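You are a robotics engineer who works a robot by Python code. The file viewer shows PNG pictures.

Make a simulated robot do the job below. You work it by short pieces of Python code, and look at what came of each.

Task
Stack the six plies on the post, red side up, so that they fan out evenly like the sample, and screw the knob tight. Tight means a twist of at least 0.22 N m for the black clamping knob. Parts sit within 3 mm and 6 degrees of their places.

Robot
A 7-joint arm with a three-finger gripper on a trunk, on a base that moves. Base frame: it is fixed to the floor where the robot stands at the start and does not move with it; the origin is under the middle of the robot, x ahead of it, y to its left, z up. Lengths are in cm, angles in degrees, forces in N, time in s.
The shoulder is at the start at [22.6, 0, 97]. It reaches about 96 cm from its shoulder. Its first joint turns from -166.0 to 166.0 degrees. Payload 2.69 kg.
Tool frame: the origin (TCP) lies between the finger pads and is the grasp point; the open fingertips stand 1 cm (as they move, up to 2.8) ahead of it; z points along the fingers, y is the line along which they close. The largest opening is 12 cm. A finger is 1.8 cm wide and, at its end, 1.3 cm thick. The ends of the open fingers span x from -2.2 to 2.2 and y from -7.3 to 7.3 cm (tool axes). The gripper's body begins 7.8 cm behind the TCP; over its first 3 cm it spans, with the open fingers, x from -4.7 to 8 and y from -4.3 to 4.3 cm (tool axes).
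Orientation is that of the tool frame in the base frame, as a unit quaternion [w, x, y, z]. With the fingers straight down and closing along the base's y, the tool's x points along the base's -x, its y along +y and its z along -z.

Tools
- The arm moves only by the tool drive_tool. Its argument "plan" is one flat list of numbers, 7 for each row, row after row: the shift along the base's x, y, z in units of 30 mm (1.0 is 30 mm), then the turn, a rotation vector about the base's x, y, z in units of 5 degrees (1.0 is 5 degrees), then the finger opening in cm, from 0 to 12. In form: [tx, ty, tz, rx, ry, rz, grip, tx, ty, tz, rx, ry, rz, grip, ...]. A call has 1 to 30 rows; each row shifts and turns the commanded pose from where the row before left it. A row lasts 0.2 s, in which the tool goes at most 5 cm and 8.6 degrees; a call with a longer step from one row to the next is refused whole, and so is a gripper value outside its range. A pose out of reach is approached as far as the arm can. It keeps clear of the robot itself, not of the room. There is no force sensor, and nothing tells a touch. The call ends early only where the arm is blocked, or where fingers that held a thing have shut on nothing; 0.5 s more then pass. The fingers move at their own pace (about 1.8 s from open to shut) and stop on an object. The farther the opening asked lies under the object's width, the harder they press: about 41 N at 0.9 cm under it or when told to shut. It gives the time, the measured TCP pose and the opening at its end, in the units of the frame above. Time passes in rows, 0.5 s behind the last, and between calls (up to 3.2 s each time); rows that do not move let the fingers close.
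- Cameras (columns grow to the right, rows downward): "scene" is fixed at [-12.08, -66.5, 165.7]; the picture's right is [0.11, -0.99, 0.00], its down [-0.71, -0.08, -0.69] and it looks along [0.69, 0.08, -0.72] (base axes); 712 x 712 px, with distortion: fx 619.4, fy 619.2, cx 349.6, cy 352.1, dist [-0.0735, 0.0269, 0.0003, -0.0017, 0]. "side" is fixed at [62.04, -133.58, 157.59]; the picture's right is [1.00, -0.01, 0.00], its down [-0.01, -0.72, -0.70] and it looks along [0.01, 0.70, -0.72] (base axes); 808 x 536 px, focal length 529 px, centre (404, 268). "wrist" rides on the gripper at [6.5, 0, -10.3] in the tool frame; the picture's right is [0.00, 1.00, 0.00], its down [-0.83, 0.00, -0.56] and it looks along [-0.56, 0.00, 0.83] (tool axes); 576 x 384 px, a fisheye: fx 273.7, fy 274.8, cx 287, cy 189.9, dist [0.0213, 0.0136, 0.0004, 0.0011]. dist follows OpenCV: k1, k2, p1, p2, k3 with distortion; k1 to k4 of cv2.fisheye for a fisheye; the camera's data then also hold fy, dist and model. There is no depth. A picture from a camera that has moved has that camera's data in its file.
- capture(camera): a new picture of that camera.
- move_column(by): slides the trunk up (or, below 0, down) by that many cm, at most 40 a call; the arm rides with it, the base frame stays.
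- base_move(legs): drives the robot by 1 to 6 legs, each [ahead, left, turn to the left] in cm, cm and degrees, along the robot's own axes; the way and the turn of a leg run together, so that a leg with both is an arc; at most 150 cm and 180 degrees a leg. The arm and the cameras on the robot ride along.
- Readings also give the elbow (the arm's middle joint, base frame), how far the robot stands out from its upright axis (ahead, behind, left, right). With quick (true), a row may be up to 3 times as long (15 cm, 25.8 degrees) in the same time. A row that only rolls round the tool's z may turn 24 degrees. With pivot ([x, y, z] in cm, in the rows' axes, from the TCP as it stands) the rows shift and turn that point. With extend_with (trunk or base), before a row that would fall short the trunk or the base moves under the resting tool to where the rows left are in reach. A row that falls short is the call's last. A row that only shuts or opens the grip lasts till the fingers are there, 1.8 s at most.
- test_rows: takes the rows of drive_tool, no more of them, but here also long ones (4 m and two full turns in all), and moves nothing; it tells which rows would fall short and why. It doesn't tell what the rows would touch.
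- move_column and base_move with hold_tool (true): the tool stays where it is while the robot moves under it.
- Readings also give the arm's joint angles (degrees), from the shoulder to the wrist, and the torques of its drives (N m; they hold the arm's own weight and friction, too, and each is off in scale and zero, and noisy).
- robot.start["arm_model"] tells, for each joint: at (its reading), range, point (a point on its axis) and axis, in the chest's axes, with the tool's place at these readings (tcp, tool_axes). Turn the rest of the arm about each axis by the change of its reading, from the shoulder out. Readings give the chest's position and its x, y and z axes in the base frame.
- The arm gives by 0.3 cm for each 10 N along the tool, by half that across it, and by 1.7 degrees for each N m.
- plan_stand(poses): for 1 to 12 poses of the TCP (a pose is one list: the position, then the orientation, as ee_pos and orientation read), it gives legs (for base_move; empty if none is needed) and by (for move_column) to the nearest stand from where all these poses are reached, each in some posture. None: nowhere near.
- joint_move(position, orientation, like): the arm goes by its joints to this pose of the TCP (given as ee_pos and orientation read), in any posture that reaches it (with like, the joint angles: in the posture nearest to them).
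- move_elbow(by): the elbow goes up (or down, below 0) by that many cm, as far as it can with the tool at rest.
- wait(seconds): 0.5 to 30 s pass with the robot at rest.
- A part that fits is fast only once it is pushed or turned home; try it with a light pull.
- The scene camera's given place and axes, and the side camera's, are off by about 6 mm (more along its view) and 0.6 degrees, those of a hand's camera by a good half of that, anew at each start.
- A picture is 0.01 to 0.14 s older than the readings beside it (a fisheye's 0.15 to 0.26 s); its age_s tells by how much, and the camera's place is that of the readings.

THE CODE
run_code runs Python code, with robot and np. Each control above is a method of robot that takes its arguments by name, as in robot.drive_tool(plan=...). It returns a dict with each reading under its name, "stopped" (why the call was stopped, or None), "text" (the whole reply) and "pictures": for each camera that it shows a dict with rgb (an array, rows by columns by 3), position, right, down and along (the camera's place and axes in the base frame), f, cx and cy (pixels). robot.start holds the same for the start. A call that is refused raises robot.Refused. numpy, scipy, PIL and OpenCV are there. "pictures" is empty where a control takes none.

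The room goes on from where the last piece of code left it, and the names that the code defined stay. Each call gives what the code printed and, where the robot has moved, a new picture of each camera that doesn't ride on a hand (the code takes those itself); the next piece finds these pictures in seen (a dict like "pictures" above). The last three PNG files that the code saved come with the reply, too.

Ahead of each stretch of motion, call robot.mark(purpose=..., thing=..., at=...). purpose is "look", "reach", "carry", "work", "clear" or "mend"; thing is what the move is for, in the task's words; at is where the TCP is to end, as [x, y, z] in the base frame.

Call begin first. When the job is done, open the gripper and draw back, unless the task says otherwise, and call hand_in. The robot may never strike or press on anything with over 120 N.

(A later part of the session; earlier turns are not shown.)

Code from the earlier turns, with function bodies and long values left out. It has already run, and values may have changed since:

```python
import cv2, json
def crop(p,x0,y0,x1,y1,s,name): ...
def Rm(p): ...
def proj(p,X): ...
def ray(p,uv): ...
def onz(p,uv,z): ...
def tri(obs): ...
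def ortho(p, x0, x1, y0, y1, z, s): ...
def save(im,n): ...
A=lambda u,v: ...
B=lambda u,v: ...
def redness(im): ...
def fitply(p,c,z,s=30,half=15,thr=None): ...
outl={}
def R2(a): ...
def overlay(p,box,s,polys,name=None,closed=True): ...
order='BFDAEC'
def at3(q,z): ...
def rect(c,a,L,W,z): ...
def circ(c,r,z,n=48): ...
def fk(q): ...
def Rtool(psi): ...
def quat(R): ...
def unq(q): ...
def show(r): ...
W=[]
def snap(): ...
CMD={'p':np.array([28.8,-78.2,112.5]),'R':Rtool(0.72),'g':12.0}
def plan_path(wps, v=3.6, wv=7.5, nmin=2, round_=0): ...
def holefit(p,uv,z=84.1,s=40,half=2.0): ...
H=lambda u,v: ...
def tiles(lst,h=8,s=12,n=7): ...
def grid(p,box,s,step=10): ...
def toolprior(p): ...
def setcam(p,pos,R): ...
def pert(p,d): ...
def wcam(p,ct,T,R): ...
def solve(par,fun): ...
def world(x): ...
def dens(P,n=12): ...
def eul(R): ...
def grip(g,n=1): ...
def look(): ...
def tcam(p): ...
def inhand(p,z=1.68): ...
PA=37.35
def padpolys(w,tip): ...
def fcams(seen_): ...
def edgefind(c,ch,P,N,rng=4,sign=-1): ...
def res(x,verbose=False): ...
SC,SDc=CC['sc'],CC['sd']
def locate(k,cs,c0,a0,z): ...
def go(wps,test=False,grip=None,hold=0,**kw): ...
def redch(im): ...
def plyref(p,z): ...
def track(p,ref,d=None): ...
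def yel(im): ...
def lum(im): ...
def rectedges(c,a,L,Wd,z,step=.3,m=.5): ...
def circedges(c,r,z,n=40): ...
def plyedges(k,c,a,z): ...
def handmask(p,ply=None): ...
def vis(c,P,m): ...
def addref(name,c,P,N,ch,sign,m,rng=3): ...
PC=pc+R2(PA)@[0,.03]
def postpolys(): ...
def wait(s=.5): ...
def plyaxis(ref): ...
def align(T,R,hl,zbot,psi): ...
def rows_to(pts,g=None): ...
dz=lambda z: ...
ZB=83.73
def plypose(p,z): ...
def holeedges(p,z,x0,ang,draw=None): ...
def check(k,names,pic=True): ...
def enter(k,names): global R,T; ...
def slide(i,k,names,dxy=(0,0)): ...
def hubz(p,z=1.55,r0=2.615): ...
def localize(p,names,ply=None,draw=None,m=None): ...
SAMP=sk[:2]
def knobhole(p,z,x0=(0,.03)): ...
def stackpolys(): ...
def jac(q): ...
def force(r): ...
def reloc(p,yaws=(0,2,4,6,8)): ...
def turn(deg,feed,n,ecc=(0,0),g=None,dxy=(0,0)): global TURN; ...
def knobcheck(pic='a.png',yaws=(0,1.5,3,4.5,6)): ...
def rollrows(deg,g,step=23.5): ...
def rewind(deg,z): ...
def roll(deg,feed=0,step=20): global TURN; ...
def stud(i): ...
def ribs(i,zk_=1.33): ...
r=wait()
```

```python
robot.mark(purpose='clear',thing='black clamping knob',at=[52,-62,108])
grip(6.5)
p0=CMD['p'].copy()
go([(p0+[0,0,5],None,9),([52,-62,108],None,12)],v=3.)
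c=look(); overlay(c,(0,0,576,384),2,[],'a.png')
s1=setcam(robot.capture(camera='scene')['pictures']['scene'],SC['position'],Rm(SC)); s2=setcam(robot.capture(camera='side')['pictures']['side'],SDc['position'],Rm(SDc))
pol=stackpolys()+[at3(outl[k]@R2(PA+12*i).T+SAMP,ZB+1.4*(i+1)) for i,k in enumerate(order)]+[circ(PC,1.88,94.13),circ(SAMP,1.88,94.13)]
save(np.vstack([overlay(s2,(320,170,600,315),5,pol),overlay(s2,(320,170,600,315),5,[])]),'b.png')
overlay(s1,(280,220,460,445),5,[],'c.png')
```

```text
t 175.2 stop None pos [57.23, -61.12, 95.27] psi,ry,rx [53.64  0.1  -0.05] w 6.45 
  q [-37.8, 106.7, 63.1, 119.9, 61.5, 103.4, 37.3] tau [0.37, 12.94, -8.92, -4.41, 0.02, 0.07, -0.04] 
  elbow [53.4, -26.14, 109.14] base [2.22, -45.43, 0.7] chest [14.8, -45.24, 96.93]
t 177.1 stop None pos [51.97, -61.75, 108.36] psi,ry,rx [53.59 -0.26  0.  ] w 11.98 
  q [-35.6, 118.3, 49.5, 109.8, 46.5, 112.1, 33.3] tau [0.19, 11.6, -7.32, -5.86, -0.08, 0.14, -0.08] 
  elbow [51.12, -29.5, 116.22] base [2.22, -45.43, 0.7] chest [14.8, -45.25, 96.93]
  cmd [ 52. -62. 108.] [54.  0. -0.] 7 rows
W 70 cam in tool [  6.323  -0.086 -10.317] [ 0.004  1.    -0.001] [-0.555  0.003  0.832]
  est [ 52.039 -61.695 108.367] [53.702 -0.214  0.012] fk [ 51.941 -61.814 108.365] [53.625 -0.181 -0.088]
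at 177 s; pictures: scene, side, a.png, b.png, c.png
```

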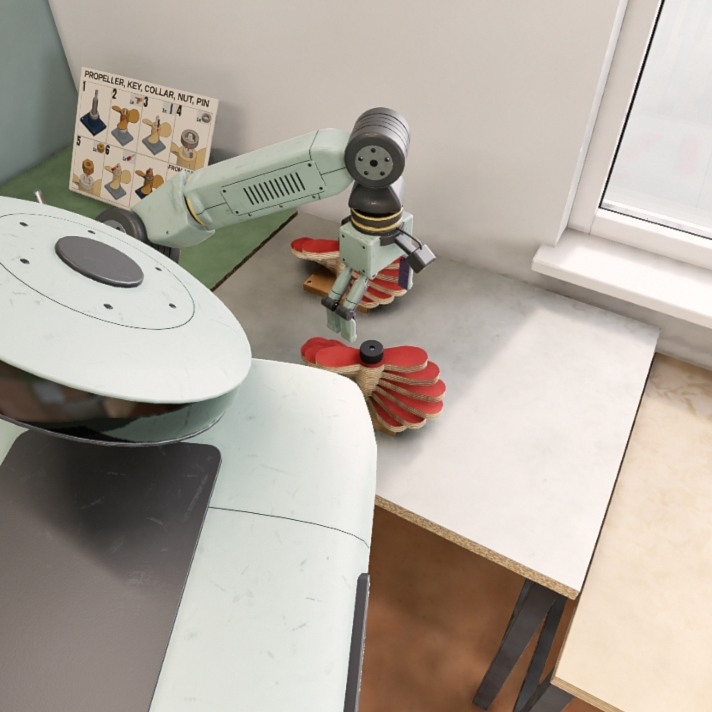

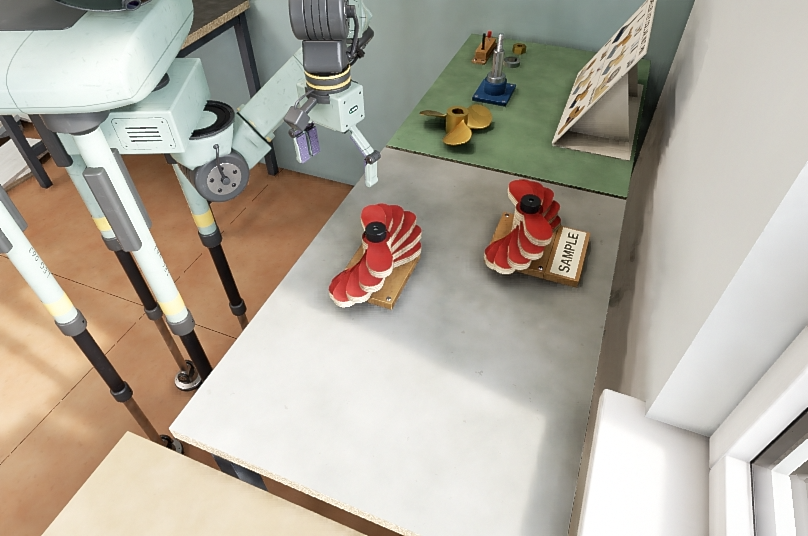

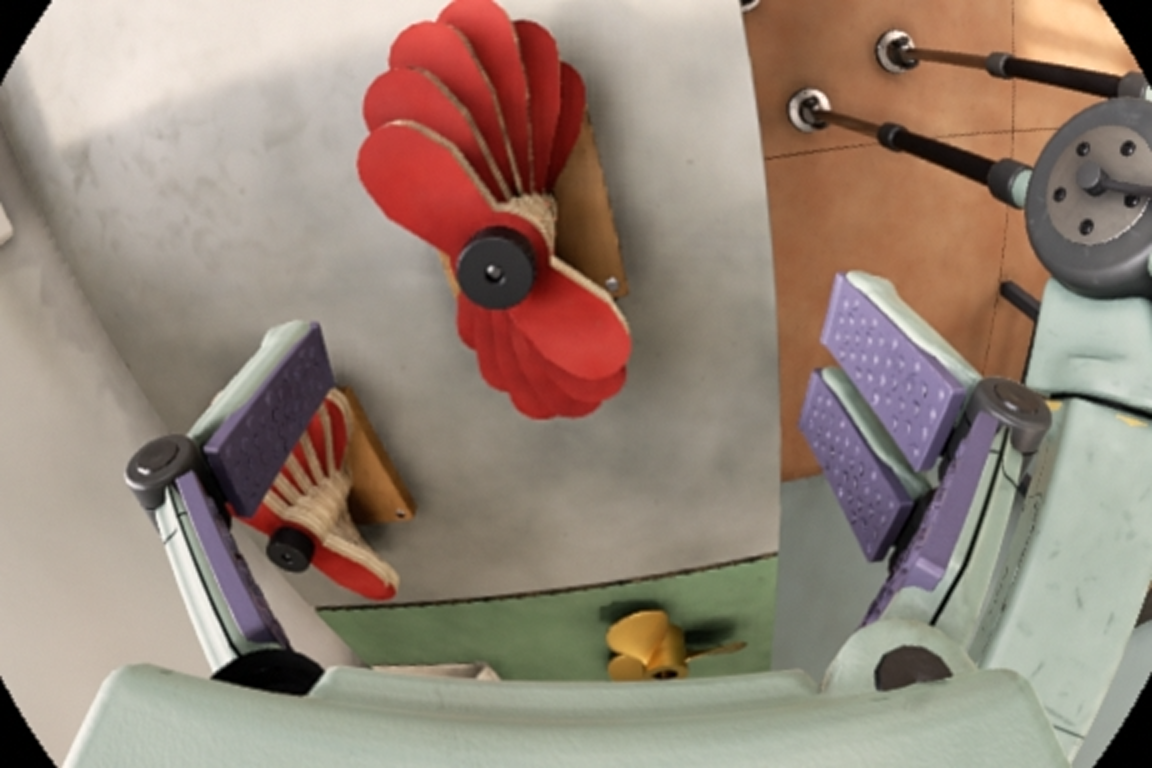

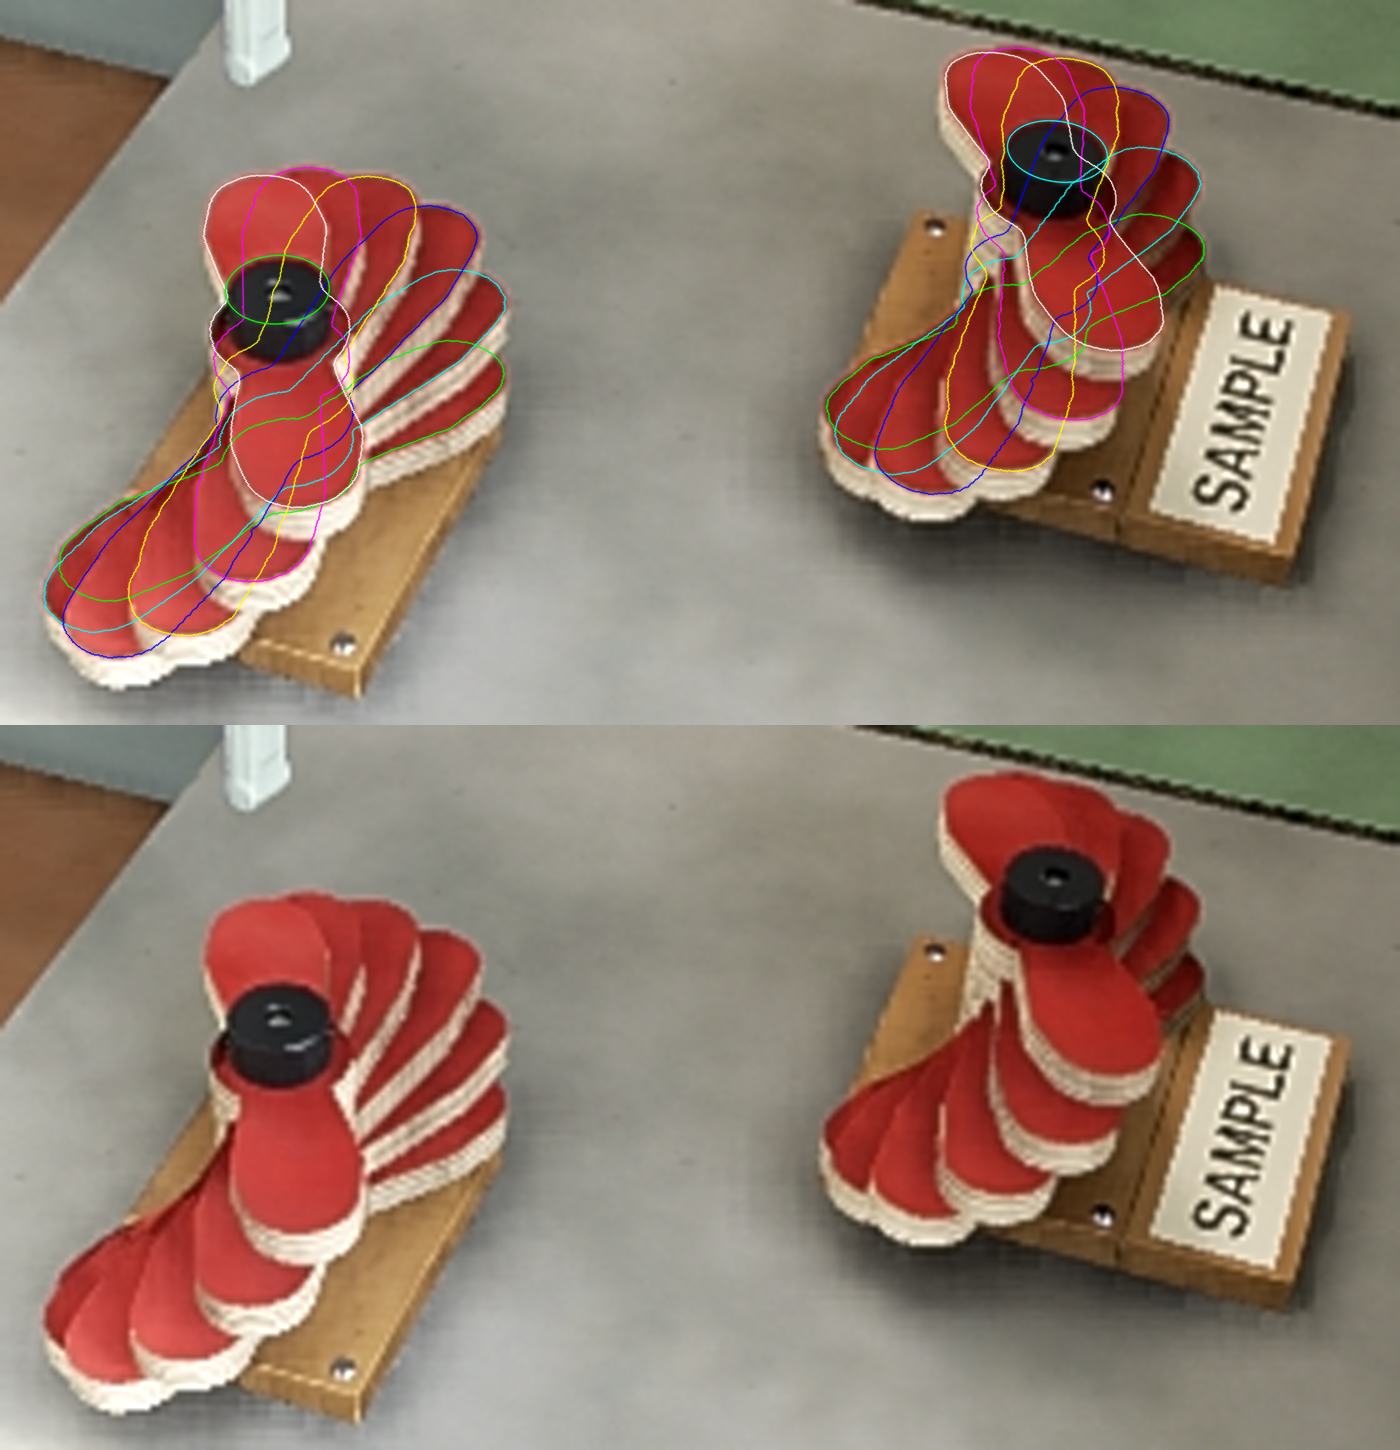

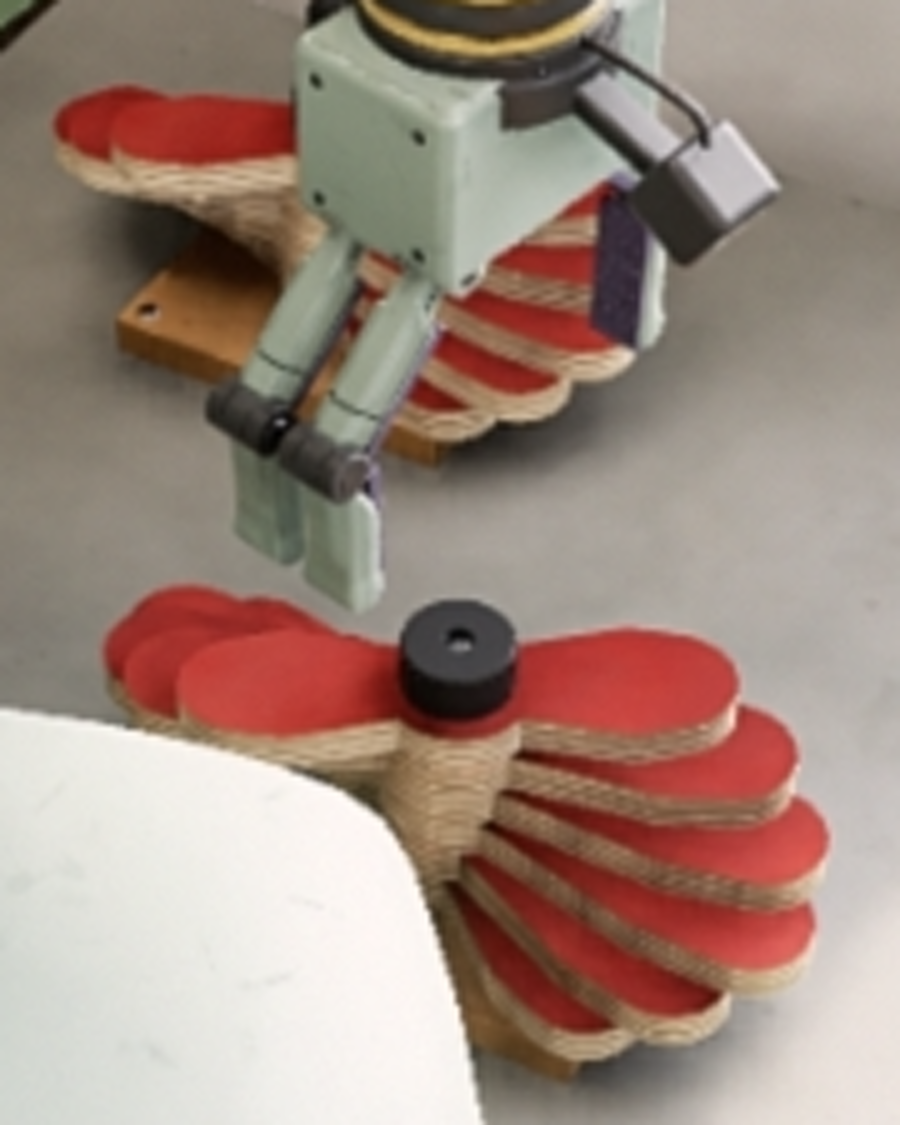

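Request:
hand_in()

```text
Handed in.
```

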